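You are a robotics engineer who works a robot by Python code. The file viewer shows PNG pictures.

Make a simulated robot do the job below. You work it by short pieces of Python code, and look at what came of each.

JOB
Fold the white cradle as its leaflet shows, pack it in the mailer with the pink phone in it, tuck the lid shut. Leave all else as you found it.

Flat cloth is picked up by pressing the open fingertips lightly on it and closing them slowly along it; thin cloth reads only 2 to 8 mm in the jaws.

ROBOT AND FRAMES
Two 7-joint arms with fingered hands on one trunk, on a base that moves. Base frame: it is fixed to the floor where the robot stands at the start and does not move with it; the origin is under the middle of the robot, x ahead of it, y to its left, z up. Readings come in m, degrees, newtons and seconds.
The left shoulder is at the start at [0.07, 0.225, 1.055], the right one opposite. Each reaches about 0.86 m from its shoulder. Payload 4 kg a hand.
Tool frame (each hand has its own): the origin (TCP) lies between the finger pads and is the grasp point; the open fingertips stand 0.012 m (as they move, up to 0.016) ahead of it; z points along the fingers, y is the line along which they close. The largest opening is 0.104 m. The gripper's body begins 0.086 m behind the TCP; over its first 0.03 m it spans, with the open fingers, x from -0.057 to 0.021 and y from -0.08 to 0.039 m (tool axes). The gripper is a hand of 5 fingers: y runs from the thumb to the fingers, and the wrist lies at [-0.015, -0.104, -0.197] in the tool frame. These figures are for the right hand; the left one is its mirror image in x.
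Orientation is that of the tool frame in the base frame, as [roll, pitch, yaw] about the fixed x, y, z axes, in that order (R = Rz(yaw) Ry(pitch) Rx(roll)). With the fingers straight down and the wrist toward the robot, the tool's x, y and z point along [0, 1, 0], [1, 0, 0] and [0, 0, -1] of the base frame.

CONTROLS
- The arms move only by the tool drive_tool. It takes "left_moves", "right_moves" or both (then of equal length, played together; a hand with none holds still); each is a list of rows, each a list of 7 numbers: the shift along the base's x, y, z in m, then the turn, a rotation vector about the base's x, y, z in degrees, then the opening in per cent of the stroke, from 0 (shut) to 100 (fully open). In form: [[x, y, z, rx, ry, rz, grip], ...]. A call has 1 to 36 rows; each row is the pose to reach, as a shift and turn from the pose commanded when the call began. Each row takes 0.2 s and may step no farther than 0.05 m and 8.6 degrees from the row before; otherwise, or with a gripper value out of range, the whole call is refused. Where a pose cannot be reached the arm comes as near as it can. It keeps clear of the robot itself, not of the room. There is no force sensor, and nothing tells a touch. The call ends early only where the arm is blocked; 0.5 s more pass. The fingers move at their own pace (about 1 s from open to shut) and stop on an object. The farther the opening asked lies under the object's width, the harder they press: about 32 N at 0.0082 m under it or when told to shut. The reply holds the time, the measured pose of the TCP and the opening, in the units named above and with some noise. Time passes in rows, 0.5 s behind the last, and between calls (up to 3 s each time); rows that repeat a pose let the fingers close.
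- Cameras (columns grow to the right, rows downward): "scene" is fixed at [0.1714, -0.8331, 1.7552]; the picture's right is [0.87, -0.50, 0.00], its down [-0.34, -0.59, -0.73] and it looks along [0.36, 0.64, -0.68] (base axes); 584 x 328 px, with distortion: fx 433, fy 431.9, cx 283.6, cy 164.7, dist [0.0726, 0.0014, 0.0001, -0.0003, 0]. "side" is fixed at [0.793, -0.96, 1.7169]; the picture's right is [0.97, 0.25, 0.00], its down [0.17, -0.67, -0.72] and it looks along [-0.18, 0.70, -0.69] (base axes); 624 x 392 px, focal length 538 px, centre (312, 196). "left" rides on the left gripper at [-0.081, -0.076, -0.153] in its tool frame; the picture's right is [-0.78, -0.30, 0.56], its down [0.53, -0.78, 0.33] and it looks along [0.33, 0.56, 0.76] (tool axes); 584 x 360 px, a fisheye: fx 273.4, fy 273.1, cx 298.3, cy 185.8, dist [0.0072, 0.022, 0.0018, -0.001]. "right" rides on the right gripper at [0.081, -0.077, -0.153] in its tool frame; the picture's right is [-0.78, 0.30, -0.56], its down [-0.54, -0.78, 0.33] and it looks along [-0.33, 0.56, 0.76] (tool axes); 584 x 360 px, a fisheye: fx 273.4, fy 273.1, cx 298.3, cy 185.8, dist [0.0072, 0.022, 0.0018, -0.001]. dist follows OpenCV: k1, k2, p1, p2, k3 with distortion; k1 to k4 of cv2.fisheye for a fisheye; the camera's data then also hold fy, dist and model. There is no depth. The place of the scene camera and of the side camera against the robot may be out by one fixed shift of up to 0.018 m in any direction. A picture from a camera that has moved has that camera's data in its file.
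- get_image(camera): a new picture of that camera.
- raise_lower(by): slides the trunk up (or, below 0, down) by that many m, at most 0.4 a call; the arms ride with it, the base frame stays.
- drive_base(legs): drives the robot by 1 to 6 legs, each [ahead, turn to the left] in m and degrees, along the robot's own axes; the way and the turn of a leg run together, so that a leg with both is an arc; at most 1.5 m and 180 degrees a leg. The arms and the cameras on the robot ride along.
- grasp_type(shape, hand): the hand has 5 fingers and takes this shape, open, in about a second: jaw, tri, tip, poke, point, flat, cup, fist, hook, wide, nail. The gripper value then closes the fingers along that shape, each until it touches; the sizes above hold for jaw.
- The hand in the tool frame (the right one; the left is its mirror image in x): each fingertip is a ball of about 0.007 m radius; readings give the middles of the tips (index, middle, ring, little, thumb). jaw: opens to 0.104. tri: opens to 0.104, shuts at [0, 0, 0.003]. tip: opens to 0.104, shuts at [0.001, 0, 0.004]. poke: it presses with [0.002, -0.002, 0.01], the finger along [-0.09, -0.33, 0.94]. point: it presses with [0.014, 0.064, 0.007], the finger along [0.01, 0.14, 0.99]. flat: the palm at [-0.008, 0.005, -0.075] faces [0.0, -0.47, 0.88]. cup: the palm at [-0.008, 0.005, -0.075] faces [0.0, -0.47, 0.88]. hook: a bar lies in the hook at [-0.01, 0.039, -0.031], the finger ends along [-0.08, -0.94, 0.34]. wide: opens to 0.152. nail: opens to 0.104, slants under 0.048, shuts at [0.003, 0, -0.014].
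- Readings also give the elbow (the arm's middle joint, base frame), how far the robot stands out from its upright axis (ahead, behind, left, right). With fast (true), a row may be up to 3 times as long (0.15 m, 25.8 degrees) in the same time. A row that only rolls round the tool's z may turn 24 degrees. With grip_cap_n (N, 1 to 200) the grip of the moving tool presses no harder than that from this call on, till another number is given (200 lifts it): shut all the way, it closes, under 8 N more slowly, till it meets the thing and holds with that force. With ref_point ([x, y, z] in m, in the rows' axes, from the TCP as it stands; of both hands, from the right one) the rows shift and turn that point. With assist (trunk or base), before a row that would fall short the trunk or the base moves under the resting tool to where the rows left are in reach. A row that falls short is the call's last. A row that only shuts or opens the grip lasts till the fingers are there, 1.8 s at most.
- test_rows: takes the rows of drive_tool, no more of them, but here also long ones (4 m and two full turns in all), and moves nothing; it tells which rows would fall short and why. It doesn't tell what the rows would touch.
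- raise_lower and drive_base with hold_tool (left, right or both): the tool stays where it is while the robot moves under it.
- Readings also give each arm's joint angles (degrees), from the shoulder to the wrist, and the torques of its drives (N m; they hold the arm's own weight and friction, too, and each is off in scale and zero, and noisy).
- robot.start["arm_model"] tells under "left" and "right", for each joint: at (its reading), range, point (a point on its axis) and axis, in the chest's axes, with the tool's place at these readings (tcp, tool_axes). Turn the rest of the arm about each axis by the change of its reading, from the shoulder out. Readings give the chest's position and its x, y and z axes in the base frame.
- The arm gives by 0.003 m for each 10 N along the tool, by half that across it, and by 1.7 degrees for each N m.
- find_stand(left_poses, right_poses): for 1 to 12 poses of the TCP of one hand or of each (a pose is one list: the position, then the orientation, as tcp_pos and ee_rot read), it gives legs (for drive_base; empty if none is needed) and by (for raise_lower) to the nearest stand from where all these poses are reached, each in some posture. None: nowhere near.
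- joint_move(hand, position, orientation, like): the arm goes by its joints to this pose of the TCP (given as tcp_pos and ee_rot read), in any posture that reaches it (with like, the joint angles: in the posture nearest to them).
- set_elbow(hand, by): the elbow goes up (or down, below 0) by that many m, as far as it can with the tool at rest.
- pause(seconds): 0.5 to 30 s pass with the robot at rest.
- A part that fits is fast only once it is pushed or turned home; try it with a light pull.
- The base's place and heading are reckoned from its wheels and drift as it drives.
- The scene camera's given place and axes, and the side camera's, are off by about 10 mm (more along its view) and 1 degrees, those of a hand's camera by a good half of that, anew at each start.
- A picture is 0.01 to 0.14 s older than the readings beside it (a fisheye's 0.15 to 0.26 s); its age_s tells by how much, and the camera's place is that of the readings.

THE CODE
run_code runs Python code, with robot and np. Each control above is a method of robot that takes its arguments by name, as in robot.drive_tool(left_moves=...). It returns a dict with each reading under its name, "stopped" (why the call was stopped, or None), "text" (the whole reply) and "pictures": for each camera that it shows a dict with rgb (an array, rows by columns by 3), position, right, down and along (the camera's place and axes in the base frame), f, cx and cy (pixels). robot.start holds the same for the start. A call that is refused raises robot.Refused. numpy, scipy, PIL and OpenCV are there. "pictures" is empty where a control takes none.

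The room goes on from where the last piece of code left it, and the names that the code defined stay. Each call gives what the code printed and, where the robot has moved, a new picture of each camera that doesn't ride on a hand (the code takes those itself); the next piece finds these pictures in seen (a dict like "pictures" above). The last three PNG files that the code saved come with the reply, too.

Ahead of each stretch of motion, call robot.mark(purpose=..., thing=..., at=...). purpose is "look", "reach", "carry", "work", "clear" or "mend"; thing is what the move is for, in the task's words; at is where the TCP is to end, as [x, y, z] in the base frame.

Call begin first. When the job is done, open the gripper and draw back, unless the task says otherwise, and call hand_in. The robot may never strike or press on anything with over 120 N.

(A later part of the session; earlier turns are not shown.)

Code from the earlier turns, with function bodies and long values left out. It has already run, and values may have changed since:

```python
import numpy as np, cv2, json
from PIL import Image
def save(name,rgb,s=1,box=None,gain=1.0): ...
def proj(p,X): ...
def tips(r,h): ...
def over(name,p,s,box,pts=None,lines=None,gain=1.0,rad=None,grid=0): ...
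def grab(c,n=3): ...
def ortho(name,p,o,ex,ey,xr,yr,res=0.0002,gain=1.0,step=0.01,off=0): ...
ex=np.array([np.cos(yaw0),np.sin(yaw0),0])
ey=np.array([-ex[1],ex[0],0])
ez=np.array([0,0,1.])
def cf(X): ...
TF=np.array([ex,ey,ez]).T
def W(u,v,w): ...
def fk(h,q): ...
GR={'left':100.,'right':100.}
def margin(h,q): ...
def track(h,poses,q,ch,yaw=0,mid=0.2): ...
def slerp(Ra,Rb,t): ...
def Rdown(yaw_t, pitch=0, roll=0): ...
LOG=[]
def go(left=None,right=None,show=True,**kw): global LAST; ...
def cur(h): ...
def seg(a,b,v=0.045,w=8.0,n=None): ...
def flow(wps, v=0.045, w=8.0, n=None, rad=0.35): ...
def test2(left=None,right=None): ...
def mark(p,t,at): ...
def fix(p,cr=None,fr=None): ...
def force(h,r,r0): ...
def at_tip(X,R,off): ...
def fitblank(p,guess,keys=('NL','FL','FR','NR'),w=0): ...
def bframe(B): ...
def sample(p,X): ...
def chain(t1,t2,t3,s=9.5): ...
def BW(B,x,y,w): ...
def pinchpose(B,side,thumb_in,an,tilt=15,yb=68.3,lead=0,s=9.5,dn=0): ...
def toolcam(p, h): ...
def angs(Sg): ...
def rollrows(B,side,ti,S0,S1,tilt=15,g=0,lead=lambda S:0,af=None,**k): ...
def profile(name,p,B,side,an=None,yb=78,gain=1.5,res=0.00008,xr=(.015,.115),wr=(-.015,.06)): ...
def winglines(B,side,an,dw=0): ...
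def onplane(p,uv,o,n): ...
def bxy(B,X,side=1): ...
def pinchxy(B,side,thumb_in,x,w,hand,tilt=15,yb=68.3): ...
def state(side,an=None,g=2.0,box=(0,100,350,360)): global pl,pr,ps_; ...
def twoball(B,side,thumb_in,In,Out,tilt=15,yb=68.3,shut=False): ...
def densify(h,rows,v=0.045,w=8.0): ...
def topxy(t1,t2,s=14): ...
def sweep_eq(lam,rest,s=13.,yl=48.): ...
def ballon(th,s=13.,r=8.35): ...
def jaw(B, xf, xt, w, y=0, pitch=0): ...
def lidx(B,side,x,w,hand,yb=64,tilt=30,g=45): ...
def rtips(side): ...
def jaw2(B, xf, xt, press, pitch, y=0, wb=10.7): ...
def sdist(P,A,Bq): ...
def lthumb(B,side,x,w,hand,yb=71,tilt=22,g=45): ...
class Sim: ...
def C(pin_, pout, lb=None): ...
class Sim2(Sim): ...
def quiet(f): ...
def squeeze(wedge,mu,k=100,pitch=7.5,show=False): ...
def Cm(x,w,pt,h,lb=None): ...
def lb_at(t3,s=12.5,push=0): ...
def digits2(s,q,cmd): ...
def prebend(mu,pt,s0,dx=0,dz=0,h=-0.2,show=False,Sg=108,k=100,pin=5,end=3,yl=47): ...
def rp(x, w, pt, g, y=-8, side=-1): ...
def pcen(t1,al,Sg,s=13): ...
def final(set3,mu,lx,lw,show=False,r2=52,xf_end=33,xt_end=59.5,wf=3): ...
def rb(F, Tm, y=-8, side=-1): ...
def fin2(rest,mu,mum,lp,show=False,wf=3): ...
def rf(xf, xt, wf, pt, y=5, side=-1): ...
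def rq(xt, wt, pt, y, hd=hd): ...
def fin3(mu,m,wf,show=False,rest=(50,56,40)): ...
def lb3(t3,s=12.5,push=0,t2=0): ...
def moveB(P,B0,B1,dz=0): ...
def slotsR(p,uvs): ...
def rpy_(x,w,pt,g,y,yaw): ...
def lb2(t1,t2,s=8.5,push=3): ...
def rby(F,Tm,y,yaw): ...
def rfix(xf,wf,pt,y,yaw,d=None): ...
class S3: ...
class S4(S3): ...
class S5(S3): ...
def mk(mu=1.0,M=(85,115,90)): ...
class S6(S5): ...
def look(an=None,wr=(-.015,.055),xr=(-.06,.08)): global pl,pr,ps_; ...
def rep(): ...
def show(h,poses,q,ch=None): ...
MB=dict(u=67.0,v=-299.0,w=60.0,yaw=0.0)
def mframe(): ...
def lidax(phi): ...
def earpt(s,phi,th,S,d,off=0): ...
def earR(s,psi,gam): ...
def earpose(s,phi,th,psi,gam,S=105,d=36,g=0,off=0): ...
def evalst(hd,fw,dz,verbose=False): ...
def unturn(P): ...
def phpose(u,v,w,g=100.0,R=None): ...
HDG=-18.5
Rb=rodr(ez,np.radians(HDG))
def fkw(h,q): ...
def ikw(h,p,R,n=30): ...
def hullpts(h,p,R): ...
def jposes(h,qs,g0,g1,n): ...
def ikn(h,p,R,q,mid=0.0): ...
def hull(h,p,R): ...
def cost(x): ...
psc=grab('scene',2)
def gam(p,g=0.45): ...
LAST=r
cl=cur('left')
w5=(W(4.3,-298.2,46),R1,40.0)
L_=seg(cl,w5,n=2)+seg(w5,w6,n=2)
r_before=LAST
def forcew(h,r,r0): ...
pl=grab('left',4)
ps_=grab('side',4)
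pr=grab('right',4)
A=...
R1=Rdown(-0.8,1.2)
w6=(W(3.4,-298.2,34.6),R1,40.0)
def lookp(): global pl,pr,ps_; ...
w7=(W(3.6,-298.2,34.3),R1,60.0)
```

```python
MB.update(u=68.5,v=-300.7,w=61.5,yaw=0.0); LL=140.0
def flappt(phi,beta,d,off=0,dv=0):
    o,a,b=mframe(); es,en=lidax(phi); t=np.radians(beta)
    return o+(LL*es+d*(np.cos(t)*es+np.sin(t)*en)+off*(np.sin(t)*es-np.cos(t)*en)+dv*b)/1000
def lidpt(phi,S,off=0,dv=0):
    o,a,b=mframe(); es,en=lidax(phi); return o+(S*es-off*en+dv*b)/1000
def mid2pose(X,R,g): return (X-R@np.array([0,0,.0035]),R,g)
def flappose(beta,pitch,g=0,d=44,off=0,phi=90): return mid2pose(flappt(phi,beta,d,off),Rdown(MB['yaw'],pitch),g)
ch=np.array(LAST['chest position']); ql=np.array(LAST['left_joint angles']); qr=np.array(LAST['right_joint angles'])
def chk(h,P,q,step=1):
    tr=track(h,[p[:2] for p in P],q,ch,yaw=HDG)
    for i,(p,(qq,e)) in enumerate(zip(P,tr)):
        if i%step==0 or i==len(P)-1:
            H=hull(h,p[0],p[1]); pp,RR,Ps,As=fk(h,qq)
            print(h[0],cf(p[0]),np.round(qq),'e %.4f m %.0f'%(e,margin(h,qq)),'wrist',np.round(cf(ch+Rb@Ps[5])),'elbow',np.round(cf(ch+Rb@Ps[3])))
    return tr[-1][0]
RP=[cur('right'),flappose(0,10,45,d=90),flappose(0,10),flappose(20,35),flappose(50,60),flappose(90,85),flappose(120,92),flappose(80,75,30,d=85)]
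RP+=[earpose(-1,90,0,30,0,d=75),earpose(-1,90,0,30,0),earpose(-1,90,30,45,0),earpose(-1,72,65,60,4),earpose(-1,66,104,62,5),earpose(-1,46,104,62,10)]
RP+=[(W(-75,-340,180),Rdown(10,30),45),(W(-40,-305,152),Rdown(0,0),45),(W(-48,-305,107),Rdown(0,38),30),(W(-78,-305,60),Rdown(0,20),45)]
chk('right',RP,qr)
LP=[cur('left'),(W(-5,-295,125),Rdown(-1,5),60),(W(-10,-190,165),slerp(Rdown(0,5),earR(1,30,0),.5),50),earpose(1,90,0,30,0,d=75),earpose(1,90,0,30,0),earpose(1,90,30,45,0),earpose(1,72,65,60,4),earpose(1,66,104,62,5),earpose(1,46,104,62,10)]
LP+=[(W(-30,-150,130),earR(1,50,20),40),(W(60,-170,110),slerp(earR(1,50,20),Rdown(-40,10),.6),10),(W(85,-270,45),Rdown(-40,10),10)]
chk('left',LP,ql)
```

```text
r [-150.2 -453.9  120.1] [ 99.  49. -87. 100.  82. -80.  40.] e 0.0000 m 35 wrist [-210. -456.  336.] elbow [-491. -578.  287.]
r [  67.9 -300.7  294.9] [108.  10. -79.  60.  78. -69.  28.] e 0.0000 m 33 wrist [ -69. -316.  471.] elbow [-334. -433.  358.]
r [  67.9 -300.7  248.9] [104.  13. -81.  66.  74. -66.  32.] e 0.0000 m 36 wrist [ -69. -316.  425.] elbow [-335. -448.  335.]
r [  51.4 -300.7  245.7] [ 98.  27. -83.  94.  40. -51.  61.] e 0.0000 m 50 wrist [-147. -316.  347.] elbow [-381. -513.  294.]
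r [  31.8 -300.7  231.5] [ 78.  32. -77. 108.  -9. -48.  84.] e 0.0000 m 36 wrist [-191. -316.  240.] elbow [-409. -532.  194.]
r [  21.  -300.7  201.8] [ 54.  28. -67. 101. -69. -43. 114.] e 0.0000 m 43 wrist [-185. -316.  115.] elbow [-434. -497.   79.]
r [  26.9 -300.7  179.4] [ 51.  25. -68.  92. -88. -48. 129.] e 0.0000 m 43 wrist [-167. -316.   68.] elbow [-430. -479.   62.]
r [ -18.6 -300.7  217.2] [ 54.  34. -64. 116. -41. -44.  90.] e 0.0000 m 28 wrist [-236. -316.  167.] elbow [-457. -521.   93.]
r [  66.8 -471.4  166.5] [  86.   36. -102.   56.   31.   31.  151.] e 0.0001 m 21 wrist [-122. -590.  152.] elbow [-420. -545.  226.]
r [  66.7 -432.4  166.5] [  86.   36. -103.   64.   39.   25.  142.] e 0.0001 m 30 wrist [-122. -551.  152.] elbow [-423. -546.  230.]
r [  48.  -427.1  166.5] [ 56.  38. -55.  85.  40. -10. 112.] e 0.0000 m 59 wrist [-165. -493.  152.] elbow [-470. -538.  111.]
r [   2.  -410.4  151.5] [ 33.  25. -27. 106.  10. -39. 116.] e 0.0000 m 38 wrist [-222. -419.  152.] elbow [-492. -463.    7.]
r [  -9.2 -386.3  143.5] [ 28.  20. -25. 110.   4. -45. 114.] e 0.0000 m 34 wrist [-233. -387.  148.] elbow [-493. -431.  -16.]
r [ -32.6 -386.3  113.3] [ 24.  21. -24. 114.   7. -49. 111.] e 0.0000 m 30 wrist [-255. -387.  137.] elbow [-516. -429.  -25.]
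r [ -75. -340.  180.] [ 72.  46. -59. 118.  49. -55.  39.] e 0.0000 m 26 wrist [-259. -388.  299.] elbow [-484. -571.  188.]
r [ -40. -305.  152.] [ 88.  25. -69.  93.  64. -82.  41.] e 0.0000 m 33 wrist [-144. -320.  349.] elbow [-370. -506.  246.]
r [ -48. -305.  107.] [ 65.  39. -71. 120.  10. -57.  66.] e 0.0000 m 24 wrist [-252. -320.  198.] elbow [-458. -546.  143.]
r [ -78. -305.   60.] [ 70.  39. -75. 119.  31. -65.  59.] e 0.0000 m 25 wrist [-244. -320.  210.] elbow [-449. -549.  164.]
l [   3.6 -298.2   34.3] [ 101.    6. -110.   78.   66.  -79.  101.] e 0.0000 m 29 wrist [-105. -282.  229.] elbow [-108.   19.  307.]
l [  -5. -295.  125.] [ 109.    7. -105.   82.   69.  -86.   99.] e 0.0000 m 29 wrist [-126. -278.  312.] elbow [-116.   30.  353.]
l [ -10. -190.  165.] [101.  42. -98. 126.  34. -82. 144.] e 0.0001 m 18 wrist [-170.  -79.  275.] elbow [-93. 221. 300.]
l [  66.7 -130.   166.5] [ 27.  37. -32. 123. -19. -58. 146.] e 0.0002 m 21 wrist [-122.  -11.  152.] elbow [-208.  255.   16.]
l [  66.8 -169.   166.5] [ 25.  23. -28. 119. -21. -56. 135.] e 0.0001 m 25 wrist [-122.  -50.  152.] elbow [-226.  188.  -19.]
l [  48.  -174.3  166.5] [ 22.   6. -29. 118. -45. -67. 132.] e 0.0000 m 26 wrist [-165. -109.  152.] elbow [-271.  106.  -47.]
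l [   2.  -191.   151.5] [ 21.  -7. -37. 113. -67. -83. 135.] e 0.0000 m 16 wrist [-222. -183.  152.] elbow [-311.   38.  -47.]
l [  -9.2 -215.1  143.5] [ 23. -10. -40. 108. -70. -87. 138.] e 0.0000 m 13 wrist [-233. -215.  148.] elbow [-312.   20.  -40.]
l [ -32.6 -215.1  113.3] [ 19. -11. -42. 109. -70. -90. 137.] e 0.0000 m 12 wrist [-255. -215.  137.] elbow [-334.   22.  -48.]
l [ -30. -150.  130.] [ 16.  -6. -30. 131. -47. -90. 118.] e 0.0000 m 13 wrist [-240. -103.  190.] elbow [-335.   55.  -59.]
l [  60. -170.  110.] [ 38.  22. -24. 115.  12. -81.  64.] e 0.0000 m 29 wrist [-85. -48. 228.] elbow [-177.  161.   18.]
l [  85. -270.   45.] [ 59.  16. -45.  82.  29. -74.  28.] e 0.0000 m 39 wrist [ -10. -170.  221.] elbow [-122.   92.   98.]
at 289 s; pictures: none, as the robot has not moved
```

```python
def lidclear(h,P):
    out=99
    for p in P:
        H=hull(h,p[0],p[1])
        for x in H:
            dv=abs(x[1]-MB['v']); lim=147 if x[2]<196 else 87
            d=np.linalg.norm([x[0]-MB['u'],max(0,dv-lim),max(0,x[2]-258.5)]); out=min(out,d)
    return round(out,1)
cl=cur('left'); c=cur('right')
Re=earR(1,30,0)
l1=(W(0,-298,75),Rdown(-1,3),58); l2=(W(-18,-270,135),Rdown(-3,6),50); l3=(W(-20,-130,165),slerp(Rdown(0,5),Re,.62),45); l4=earpose(1,90,0,30,0,d=95,g=60)
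L_=flow([cl,l1,l2,l3,l4],v=0.04)
r1=(W(-110,-420,200),Rdown(-8,0),35); r2=(W(10,-330,300),Rdown(0,10),45); r3=flappose(0,10,45,d=82)
n0=7; R_=[c]*n0+flow([c,r1,r2,r3],v=0.04,n=len(L_)-n0+2)
print(len(L_),len(R_),lidclear('left',L_),lidclear('right',R_))
for p in R_[n0:]: print(cf(p[0]),end=' ')
if test2(L_,R_):
    mark('clear','pink phone',l4[0])
    go(left=L_,right=R_,grip_cap_n=28)
    r=robot.grasp_type(shape='jaw',hand='left'); LAST=r; LOG.append(r); GR['left']=100.0
    print(r['left_elbow'],cf(np.array(r['left_elbow'])))
    pl=grab('left',3); pr=grab('right',3); ps_=grab('side',3)
    over('a.png',fix(pl),2.2,None,None,gain=1.2); over('b.png',fix(pr),2.2,None,list(tips(LAST,'right')),lines=[(flappt(90,0,57,dv=-87),flappt(90,0,57,dv=87)),(flappt(90,0,0,dv=-87),flappt(90,0,0,dv=87))],gain=1.2); save('c.png',ps_['rgb'],5,(230,60,430,300))
```

```text
16 18 0.5 20.2
[-143.  -447.8  134.4] [-128.6 -435.7  163. ] [-113.3 -423.   190.4] [ -93.8 -407.9  213.2] [ -71.2 -390.9  232.3] [ -48.4 -373.8  251.3] [ -25.6 -356.7  270.3] [  -2.8 -339.7  289.2] [  23.2 -323.5  296.5] [  52.9 -308.3  290.3] [  67.9 -300.7  286.9] 18 rows: every row is in reach
NOTE ["left joints allow a turn about the tool's z of: [210.0, -110.0]", "right joints allow a turn about the tool's z of: [70.0, -50.0]"]
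t 295.1 stopped None chest z 1.0573
left T [  67.2 -108.7  167.8] err [0.5 1.3 1.3] rot err 0.1 gap 0.0623 q [47.3, 55.8, -60.3, 124.6, -19.4, -63.2, 172.4] tq [10.99, 5.98, 6.52, 2.68, -0.81, 0.17, -0.04]
    tips [[102.0, -93.6, 167.4], [40.3, -70.1, 159.1], [33.1, -64.1, 143.1], [29.6, -58.9, 131.6], [34.6, -130.7, 168.1]]
right T [  68.  -298.6  286.5] err [ 0.2  2.1 -0.4] rot err 0.2 gap 0.0466 q [107.2, 10.5, -79.2, 60.6, 76.6, -68.5, 28.7] tq [19.0, 2.06, 6.34, 0.54, -0.57, 0.83, -0.02]
    tips [[97.9, -292.5, 288.8], [98.3, -309.1, 287.2], [98.9, -326.6, 291.2], [98.7, -340.2, 304.1], [38.2, -298.0, 277.9]]
[0.3662, 0.3943, 0.9301] [-161.5  318.5  125.7]
at 296 s; pictures: scene, side, a.png, b.png, c.png
```

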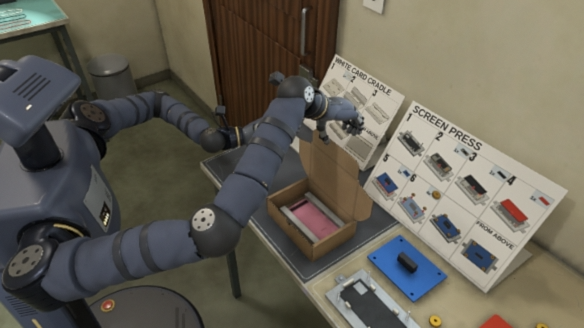

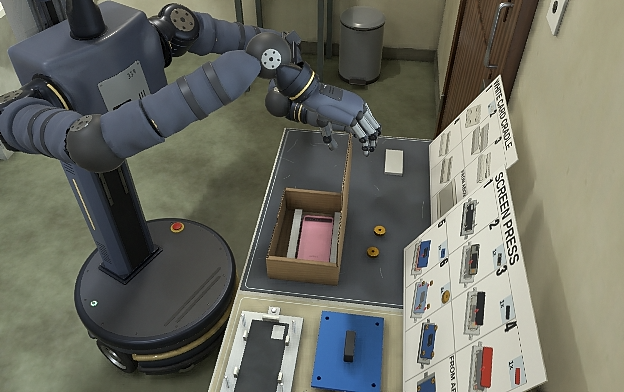

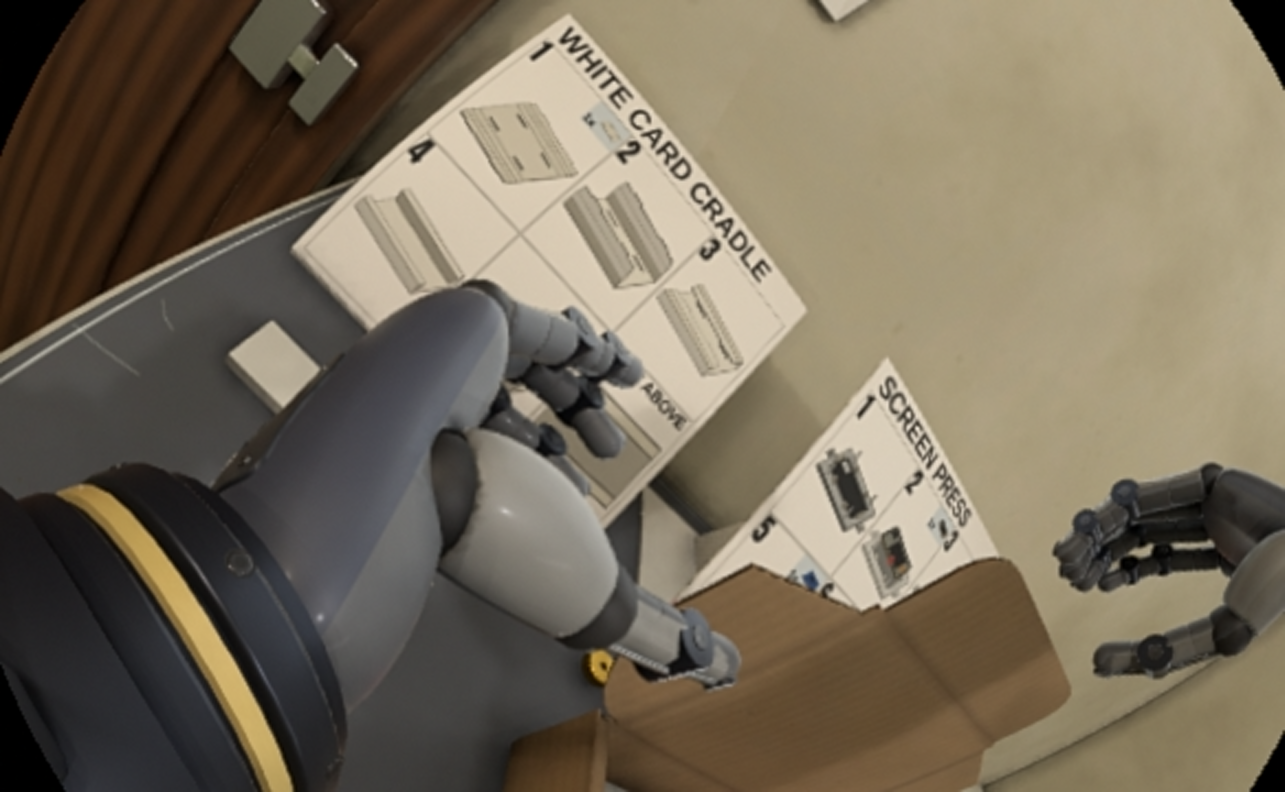

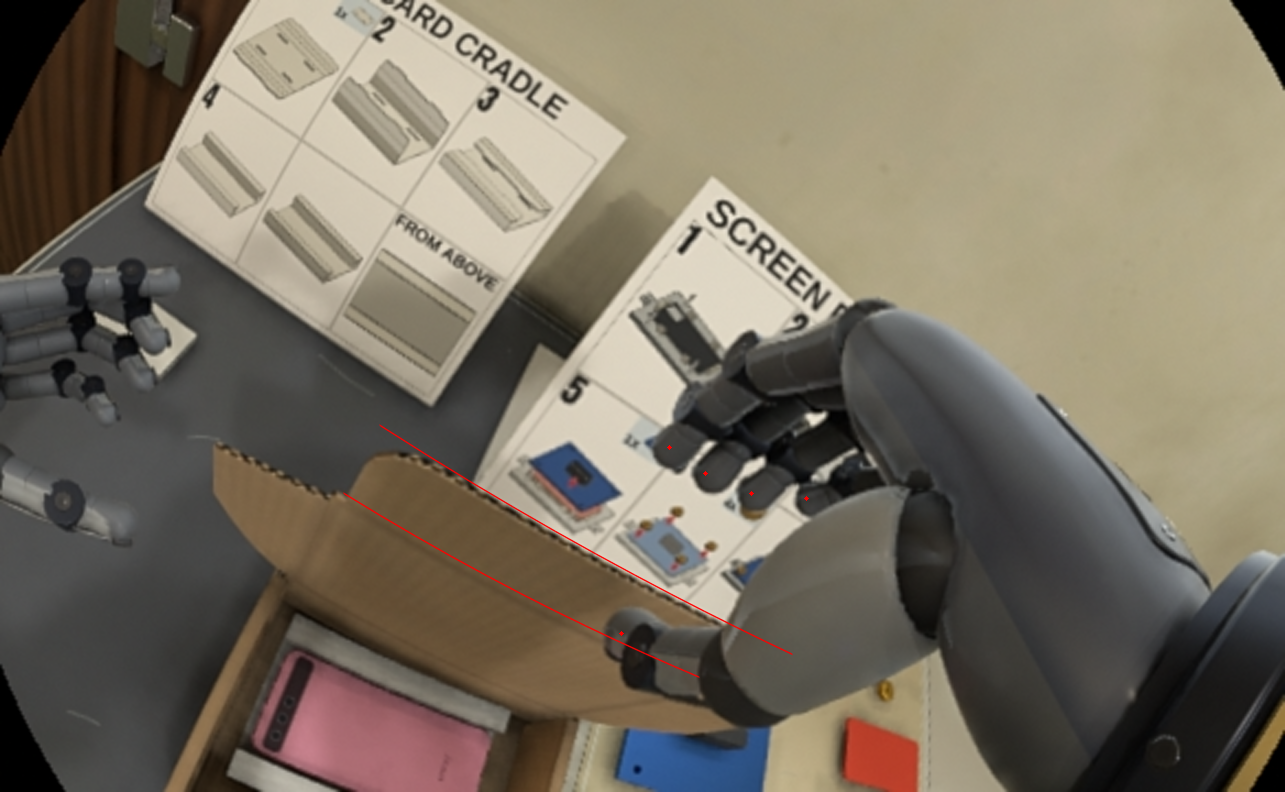

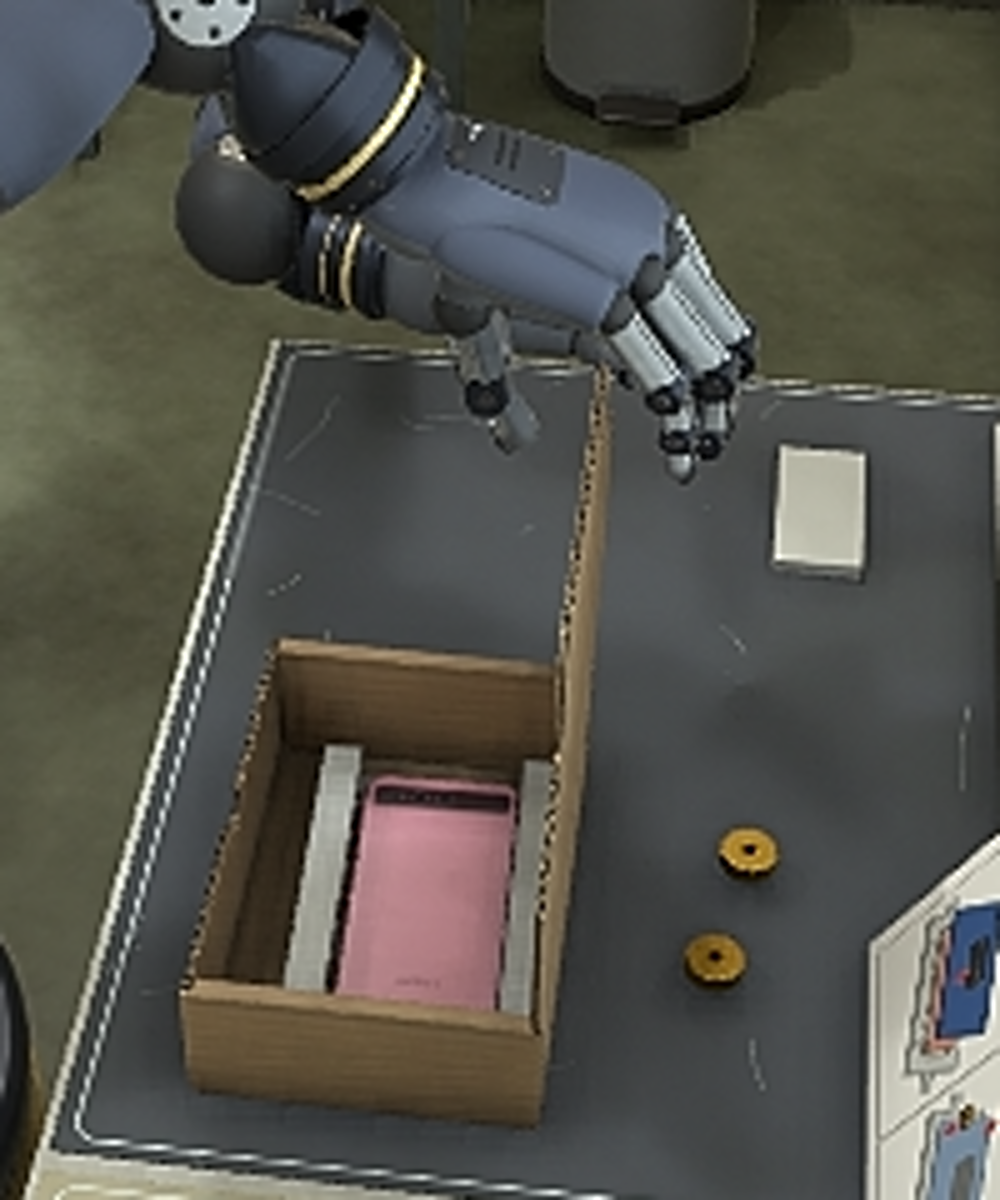

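```python
MB['u']=67.5
c=cur('right')
a=flappose(0,10,22); b=flappose(0,10,0)
mark('reach','mailer: tuck flap',a[0])
go(right=flow([c,a],v=0.02)+[b],grip_cap_n=28); r_free=LAST; print(LAST['right_fingertips'])
pit=lambda be: np.interp(be,[0,20,50,90,120],[10,32,58,85,92])
R_=[flappose(be,pit(be),0) for be in (4,10,16,23,30,38,46)]
mark('work','mailer: fold the tuck flap',flappose(120,92)[0])
if test2(None,R_):
    go(right=R_); print(LAST['right_fingertips'],forcew('right',LAST,r_free))
def lookm(phi=None,beta=None,th=None):
    global pl,pr,ps_,psc
    pl=grab('left',2); pr=grab('right',2); ps_=grab('side',3); psc=grab('scene',2)
    Ls=mlines(phi,beta,th) if phi is not None else None
    over('a.png',fix(pl),2.2,None,None,lines=Ls,gain=1.2); over('b.png',fix(pr),2.2,None,None,lines=Ls,gain=1.2); over('c.png',fix(ps_),5,(210,80,410,300),None,lines=Ls)
EO=[(2,0),(5,12.7),(17,27.7),(32,37.7),(47,45.7),(59,52),(68,54),(115.5,54),(134.5,0)]
def mlines(phi,beta,th):
    o,a,b=mframe(); Ls=[]
    th=th if np.ndim(th) else (th,th)
    for s,t in zip((1,-1),th):
        P=[earpt(s,phi,t,S,d) for S,d in EO]; Ls+=list(zip(P,P[1:]))+[(lidpt(phi,0,0,s*92.7),lidpt(phi,LL,0,s*92.7))]
        Ls+=[(flappt(phi,beta,0,0,s*87),flappt(phi,beta,40,0,s*87)),(o+s*.0968*b,o+s*.0968*b-.1415*a)]
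    Ls+=[(flappt(phi,beta,57,0,-70),flappt(phi,beta,57,0,70)),(flappt(phi,beta,0,0,-92.7),flappt(phi,beta,0,0,92.7)),(o+.0968*b-.1415*a,o-.0968*b-.1415*a)]
    return Ls
lookm(90,46,0)
```

```text
NOTE ["right joints allow a turn about the tool's z of: [80.0, -60.0]"]
t 299.6 stopped None chest z 1.0573
right T [  67.5 -298.9  249.6] err [0.6 1.8 0.7] rot err 0.2 gap 0.0001 q [103.6, 12.7, -80.3, 66.0, 73.4, -66.2, 32.1] tq [20.26, 0.42, 7.47, 0.64, -0.52, 0.94, 0.12]
    tips [[72.6, -293.9, 247.1], [71.4, -310.4, 247.1], [70.0, -325.6, 250.1], [67.6, -340.5, 261.8], [59.7, -298.1, 246.2]]
[[0.005, 0.0046, 0.0034], [-0.0115, 0.0034, 0.0031], [-0.0267, 0.0024, -0.0001], [-0.0416, 0.002, -0.012], [0.0009, -0.0083, 0.002]]
7 rows: every row is in reach
NOTE ["right joints allow a turn about the tool's z of: [110.0, -240.0]"]
t 301.7 stopped None chest z 1.0563
right T [  31.3 -298.   239.6] err [-1.7  2.7  5.5] rot err 0.8 gap 0.0001 q [82.6, 32.2, -78.2, 107.1, 2.3, -49.1, 78.5] tq [12.43, 2.28, 5.39, 0.21, 0.01, -0.87, 0.06]
    tips [[38.6, -291.8, 243.3], [36.2, -309.9, 240.5], [31.9, -326.3, 240.5], [23.1, -341.3, 248.5], [28.8, -297.1, 233.8]]
[[0.0061, 0.0073, 0.0038], [-0.012, 0.0034, 0.0035], [-0.0283, 0.0007, 0.0], [-0.0433, 0.002, -0.0118], [0.001, -0.0062, 0.0013]] [-7.5 -5.6 -6.4]
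at 302 s; pictures: scene, side, a.png, b.png, c.png
```

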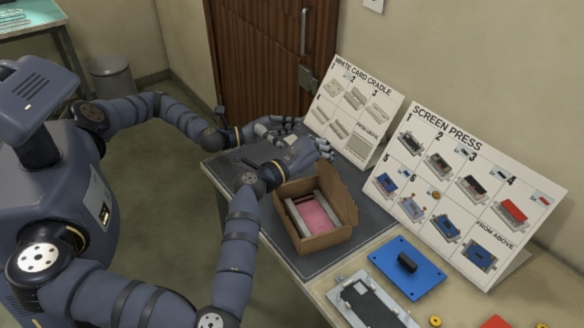

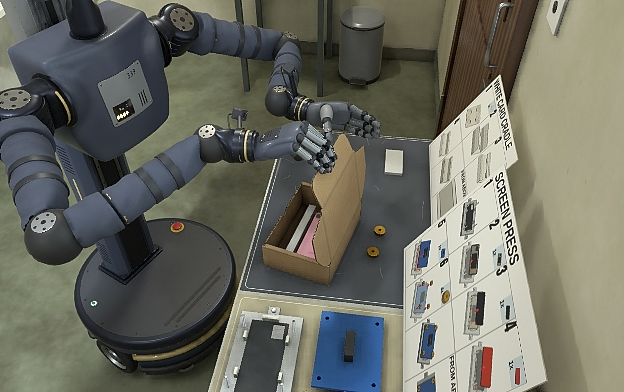

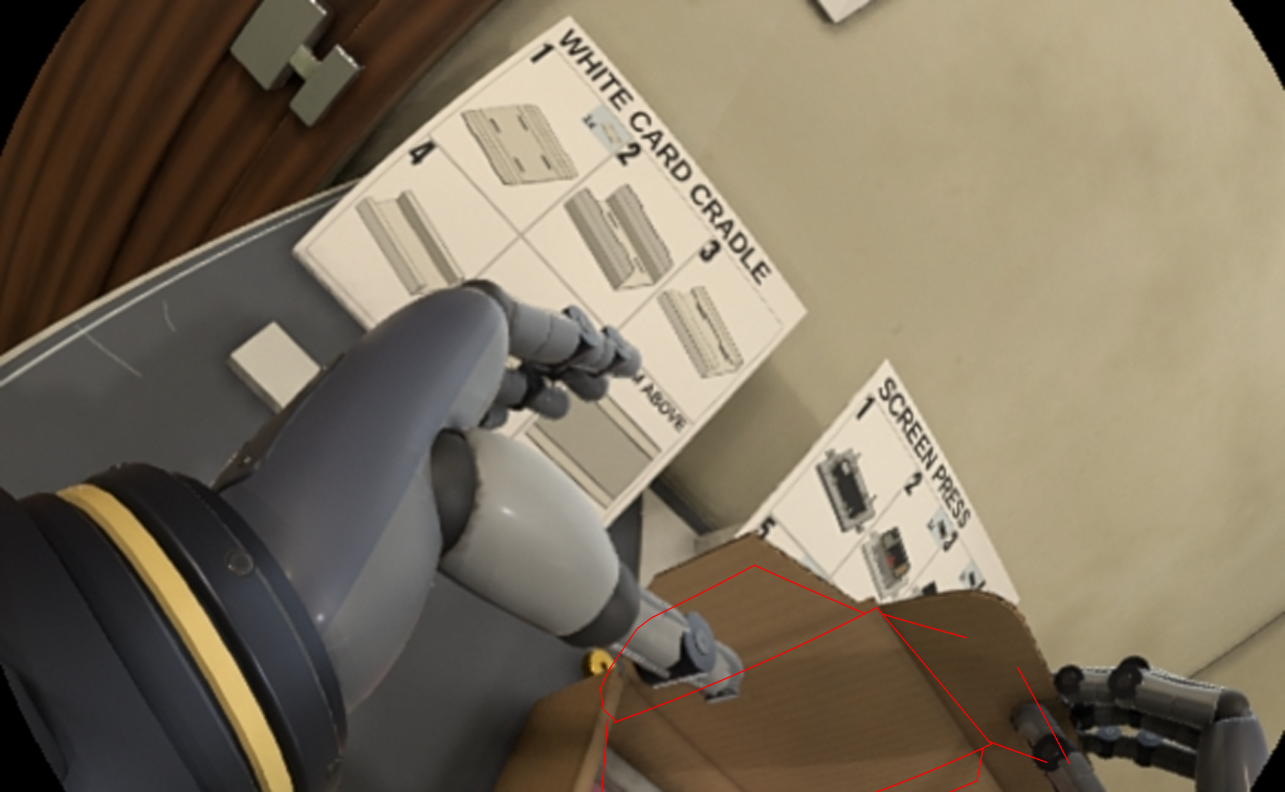

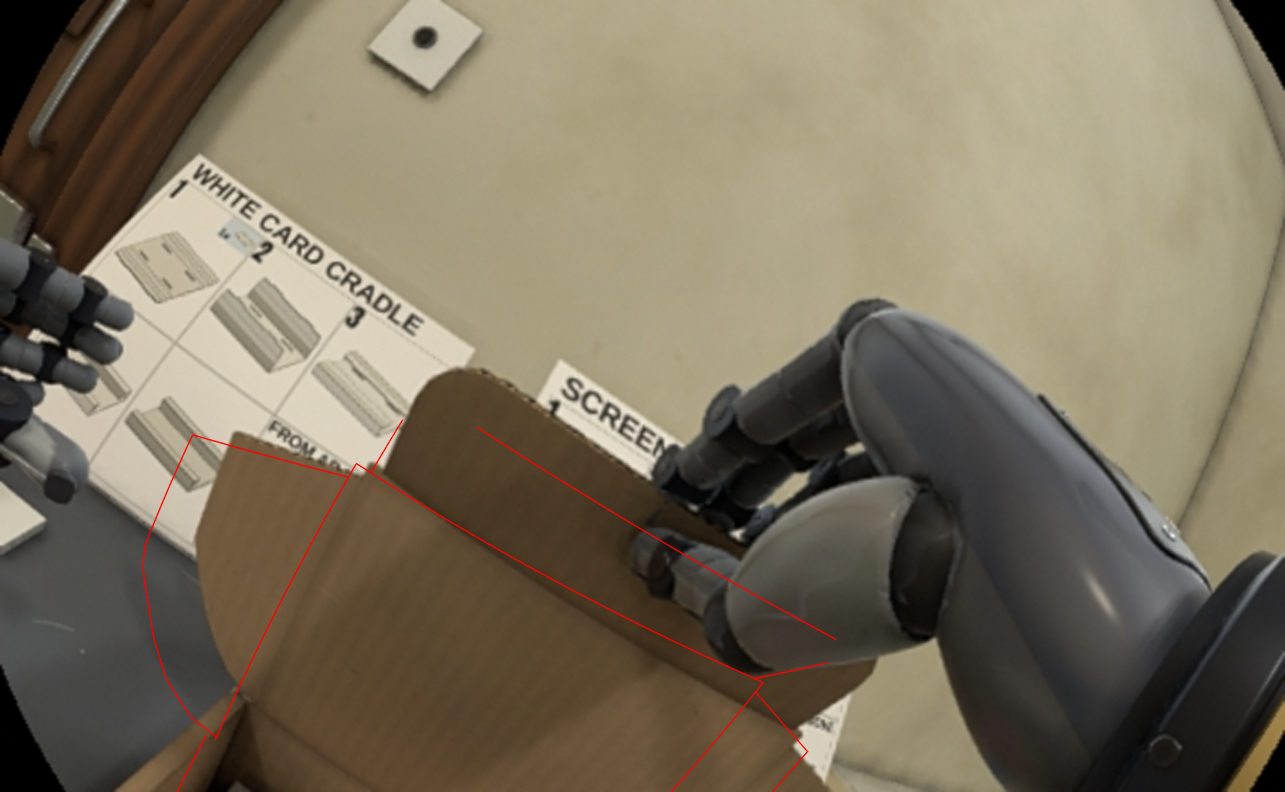

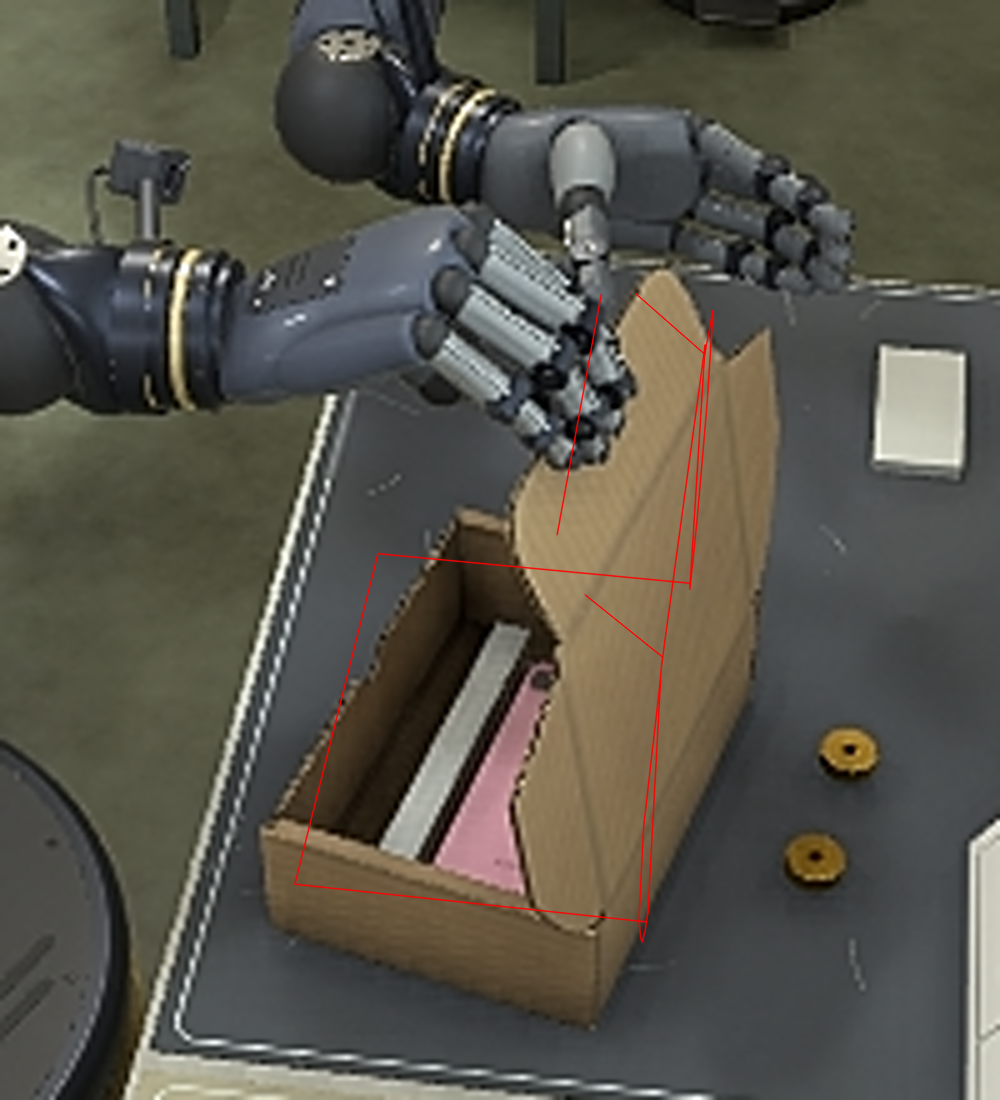

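```python
print(MB)
lookm(90,30,0)
```

```text
{'u': 67.5, 'v': -300.7, 'w': 61.5, 'yaw': 0.0}
at 302 s; pictures: a.png, b.png, c.png
```

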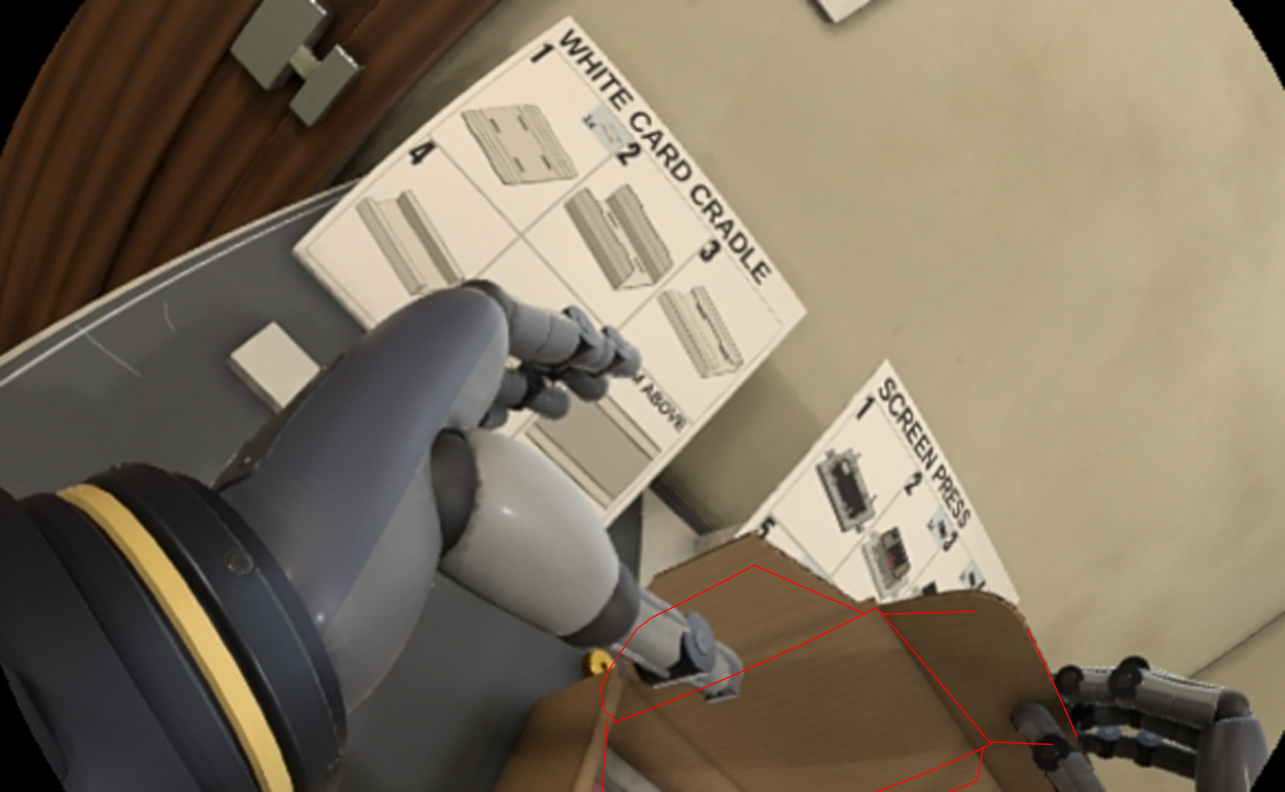

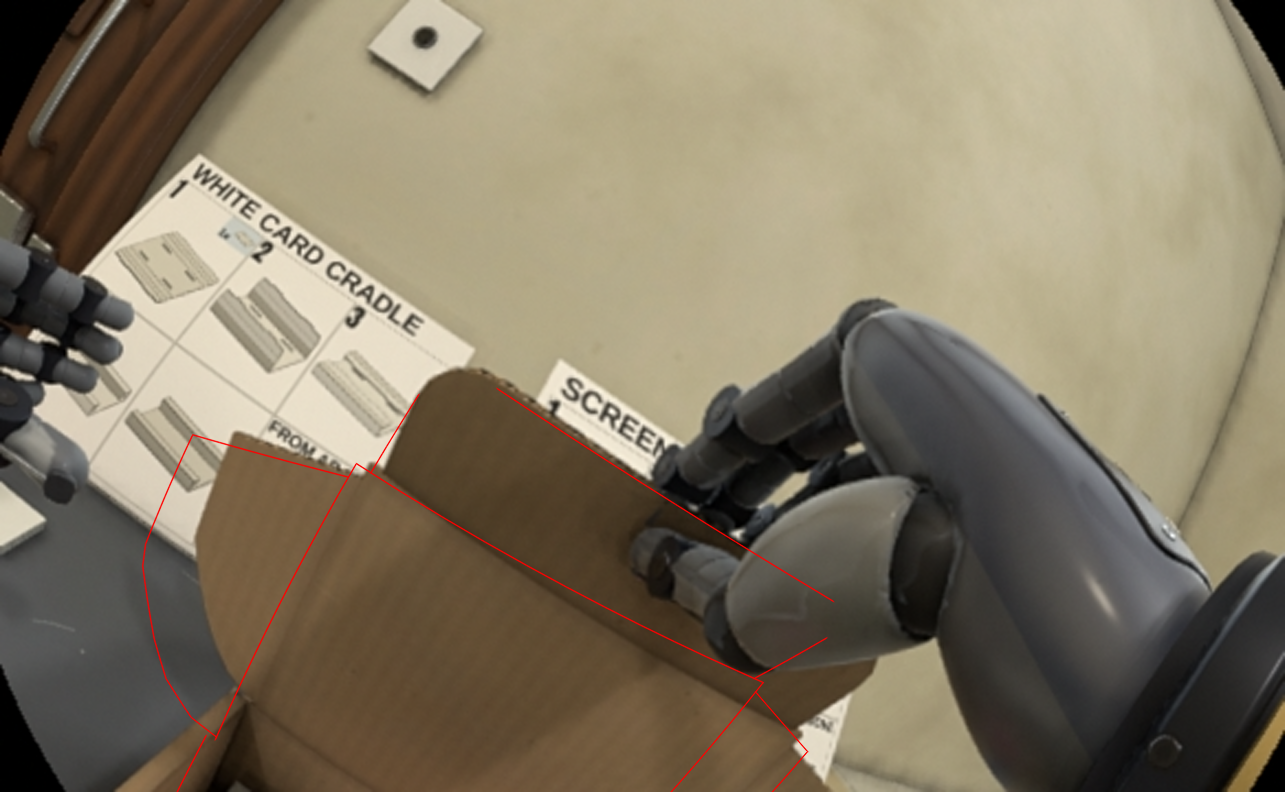

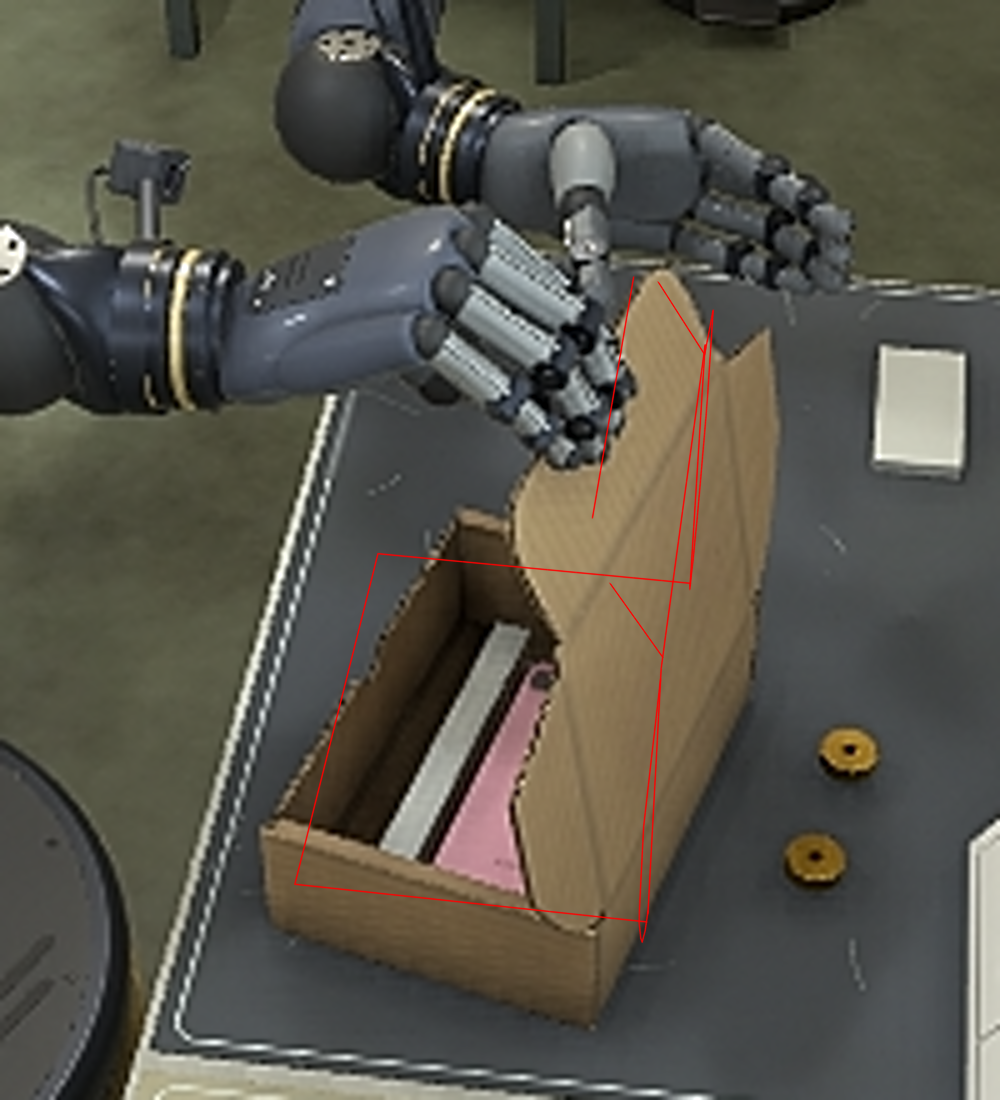

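```python
print(EO, LL)
from scipy.optimize import least_squares
MB0=dict(MB)
def boxpt(du,dv,w):
    o,a,b=mframe(); return o+(du*a+dv*b)/1000+ez*(w-MB['w'])/1000
S_=lambda x,y:(210+x/5,80+y/5)
H_=lambda x,y:(x/2.2,y/2.2)
obs=[('s',lambda P:boxpt(-145.2,105.8,61),S_(460,512)),('s',lambda P:boxpt(-145.2,-105.8,61),S_(263,825)),('s',lambda P:boxpt(-145.2,-105.8,-3),S_(268,920)),
('s',lambda P:boxpt(2,-105.8,-3),S_(595,1025)),('s',lambda P:boxpt(2,105.8,-3),S_(752,700)),
('s',lambda P:lidpt(P[0],LL,0,-92.7),S_(557,640)),('s',lambda P:lidpt(P[0],LL,0,92.7),S_(722,365)),
('l',lambda P:lidpt(P[0],LL,0,92.7),H_(876,606)),('r',lambda P:lidpt(P[0],LL,0,92.7),H_(372,463)),('r',lambda P:lidpt(P[0],LL,0,-92.7),H_(795,728)),
('r',lambda P:lidpt(P[0],0,0,96),H_(240,692)),('l',lambda P:lidpt(P[0],0,0,96),H_(620,668))]
cams={'s':fix(ps_),'l':fix(pl),'r':fix(pr)}
def res(x):
    MB.update(u=x[0],v=x[1],yaw=x[2]); return np.concatenate([np.array(proj(cams[c],f(x[3:]))).ravel()[:2]-np.array(uv) for c,f,uv in obs])
s=least_squares(res,[67,-300,-14,88]); print(s.x); print(np.round(res(s.x).reshape(-1,2),1))
lookm(s.x[3],30,0)
```

```text
[(2, 0), (5, 12.7), (17, 27.7), (32, 37.7), (47, 45.7), (59, 52), (68, 54), (115.5, 54), (134.5, 0)] 140.0
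[  74.9863 -305.928   -14.1941   80.9563]
[[ 0.5 -1.4]
 [-0.3  1.3]
 [ 0.7  2. ]
 [ 0.2  2.2]
 [ 1.2 -2.4]
 [ 0.4  2.7]
 [ 0.3 -2.7]
 [-3.  -4.8]
 [-3.5  0.4]
 [-0.3  2.3]
 [ 2.7  3.8]
 [ 1.   3.3]]
at 302 s; pictures: a.png, b.png, c.png
```

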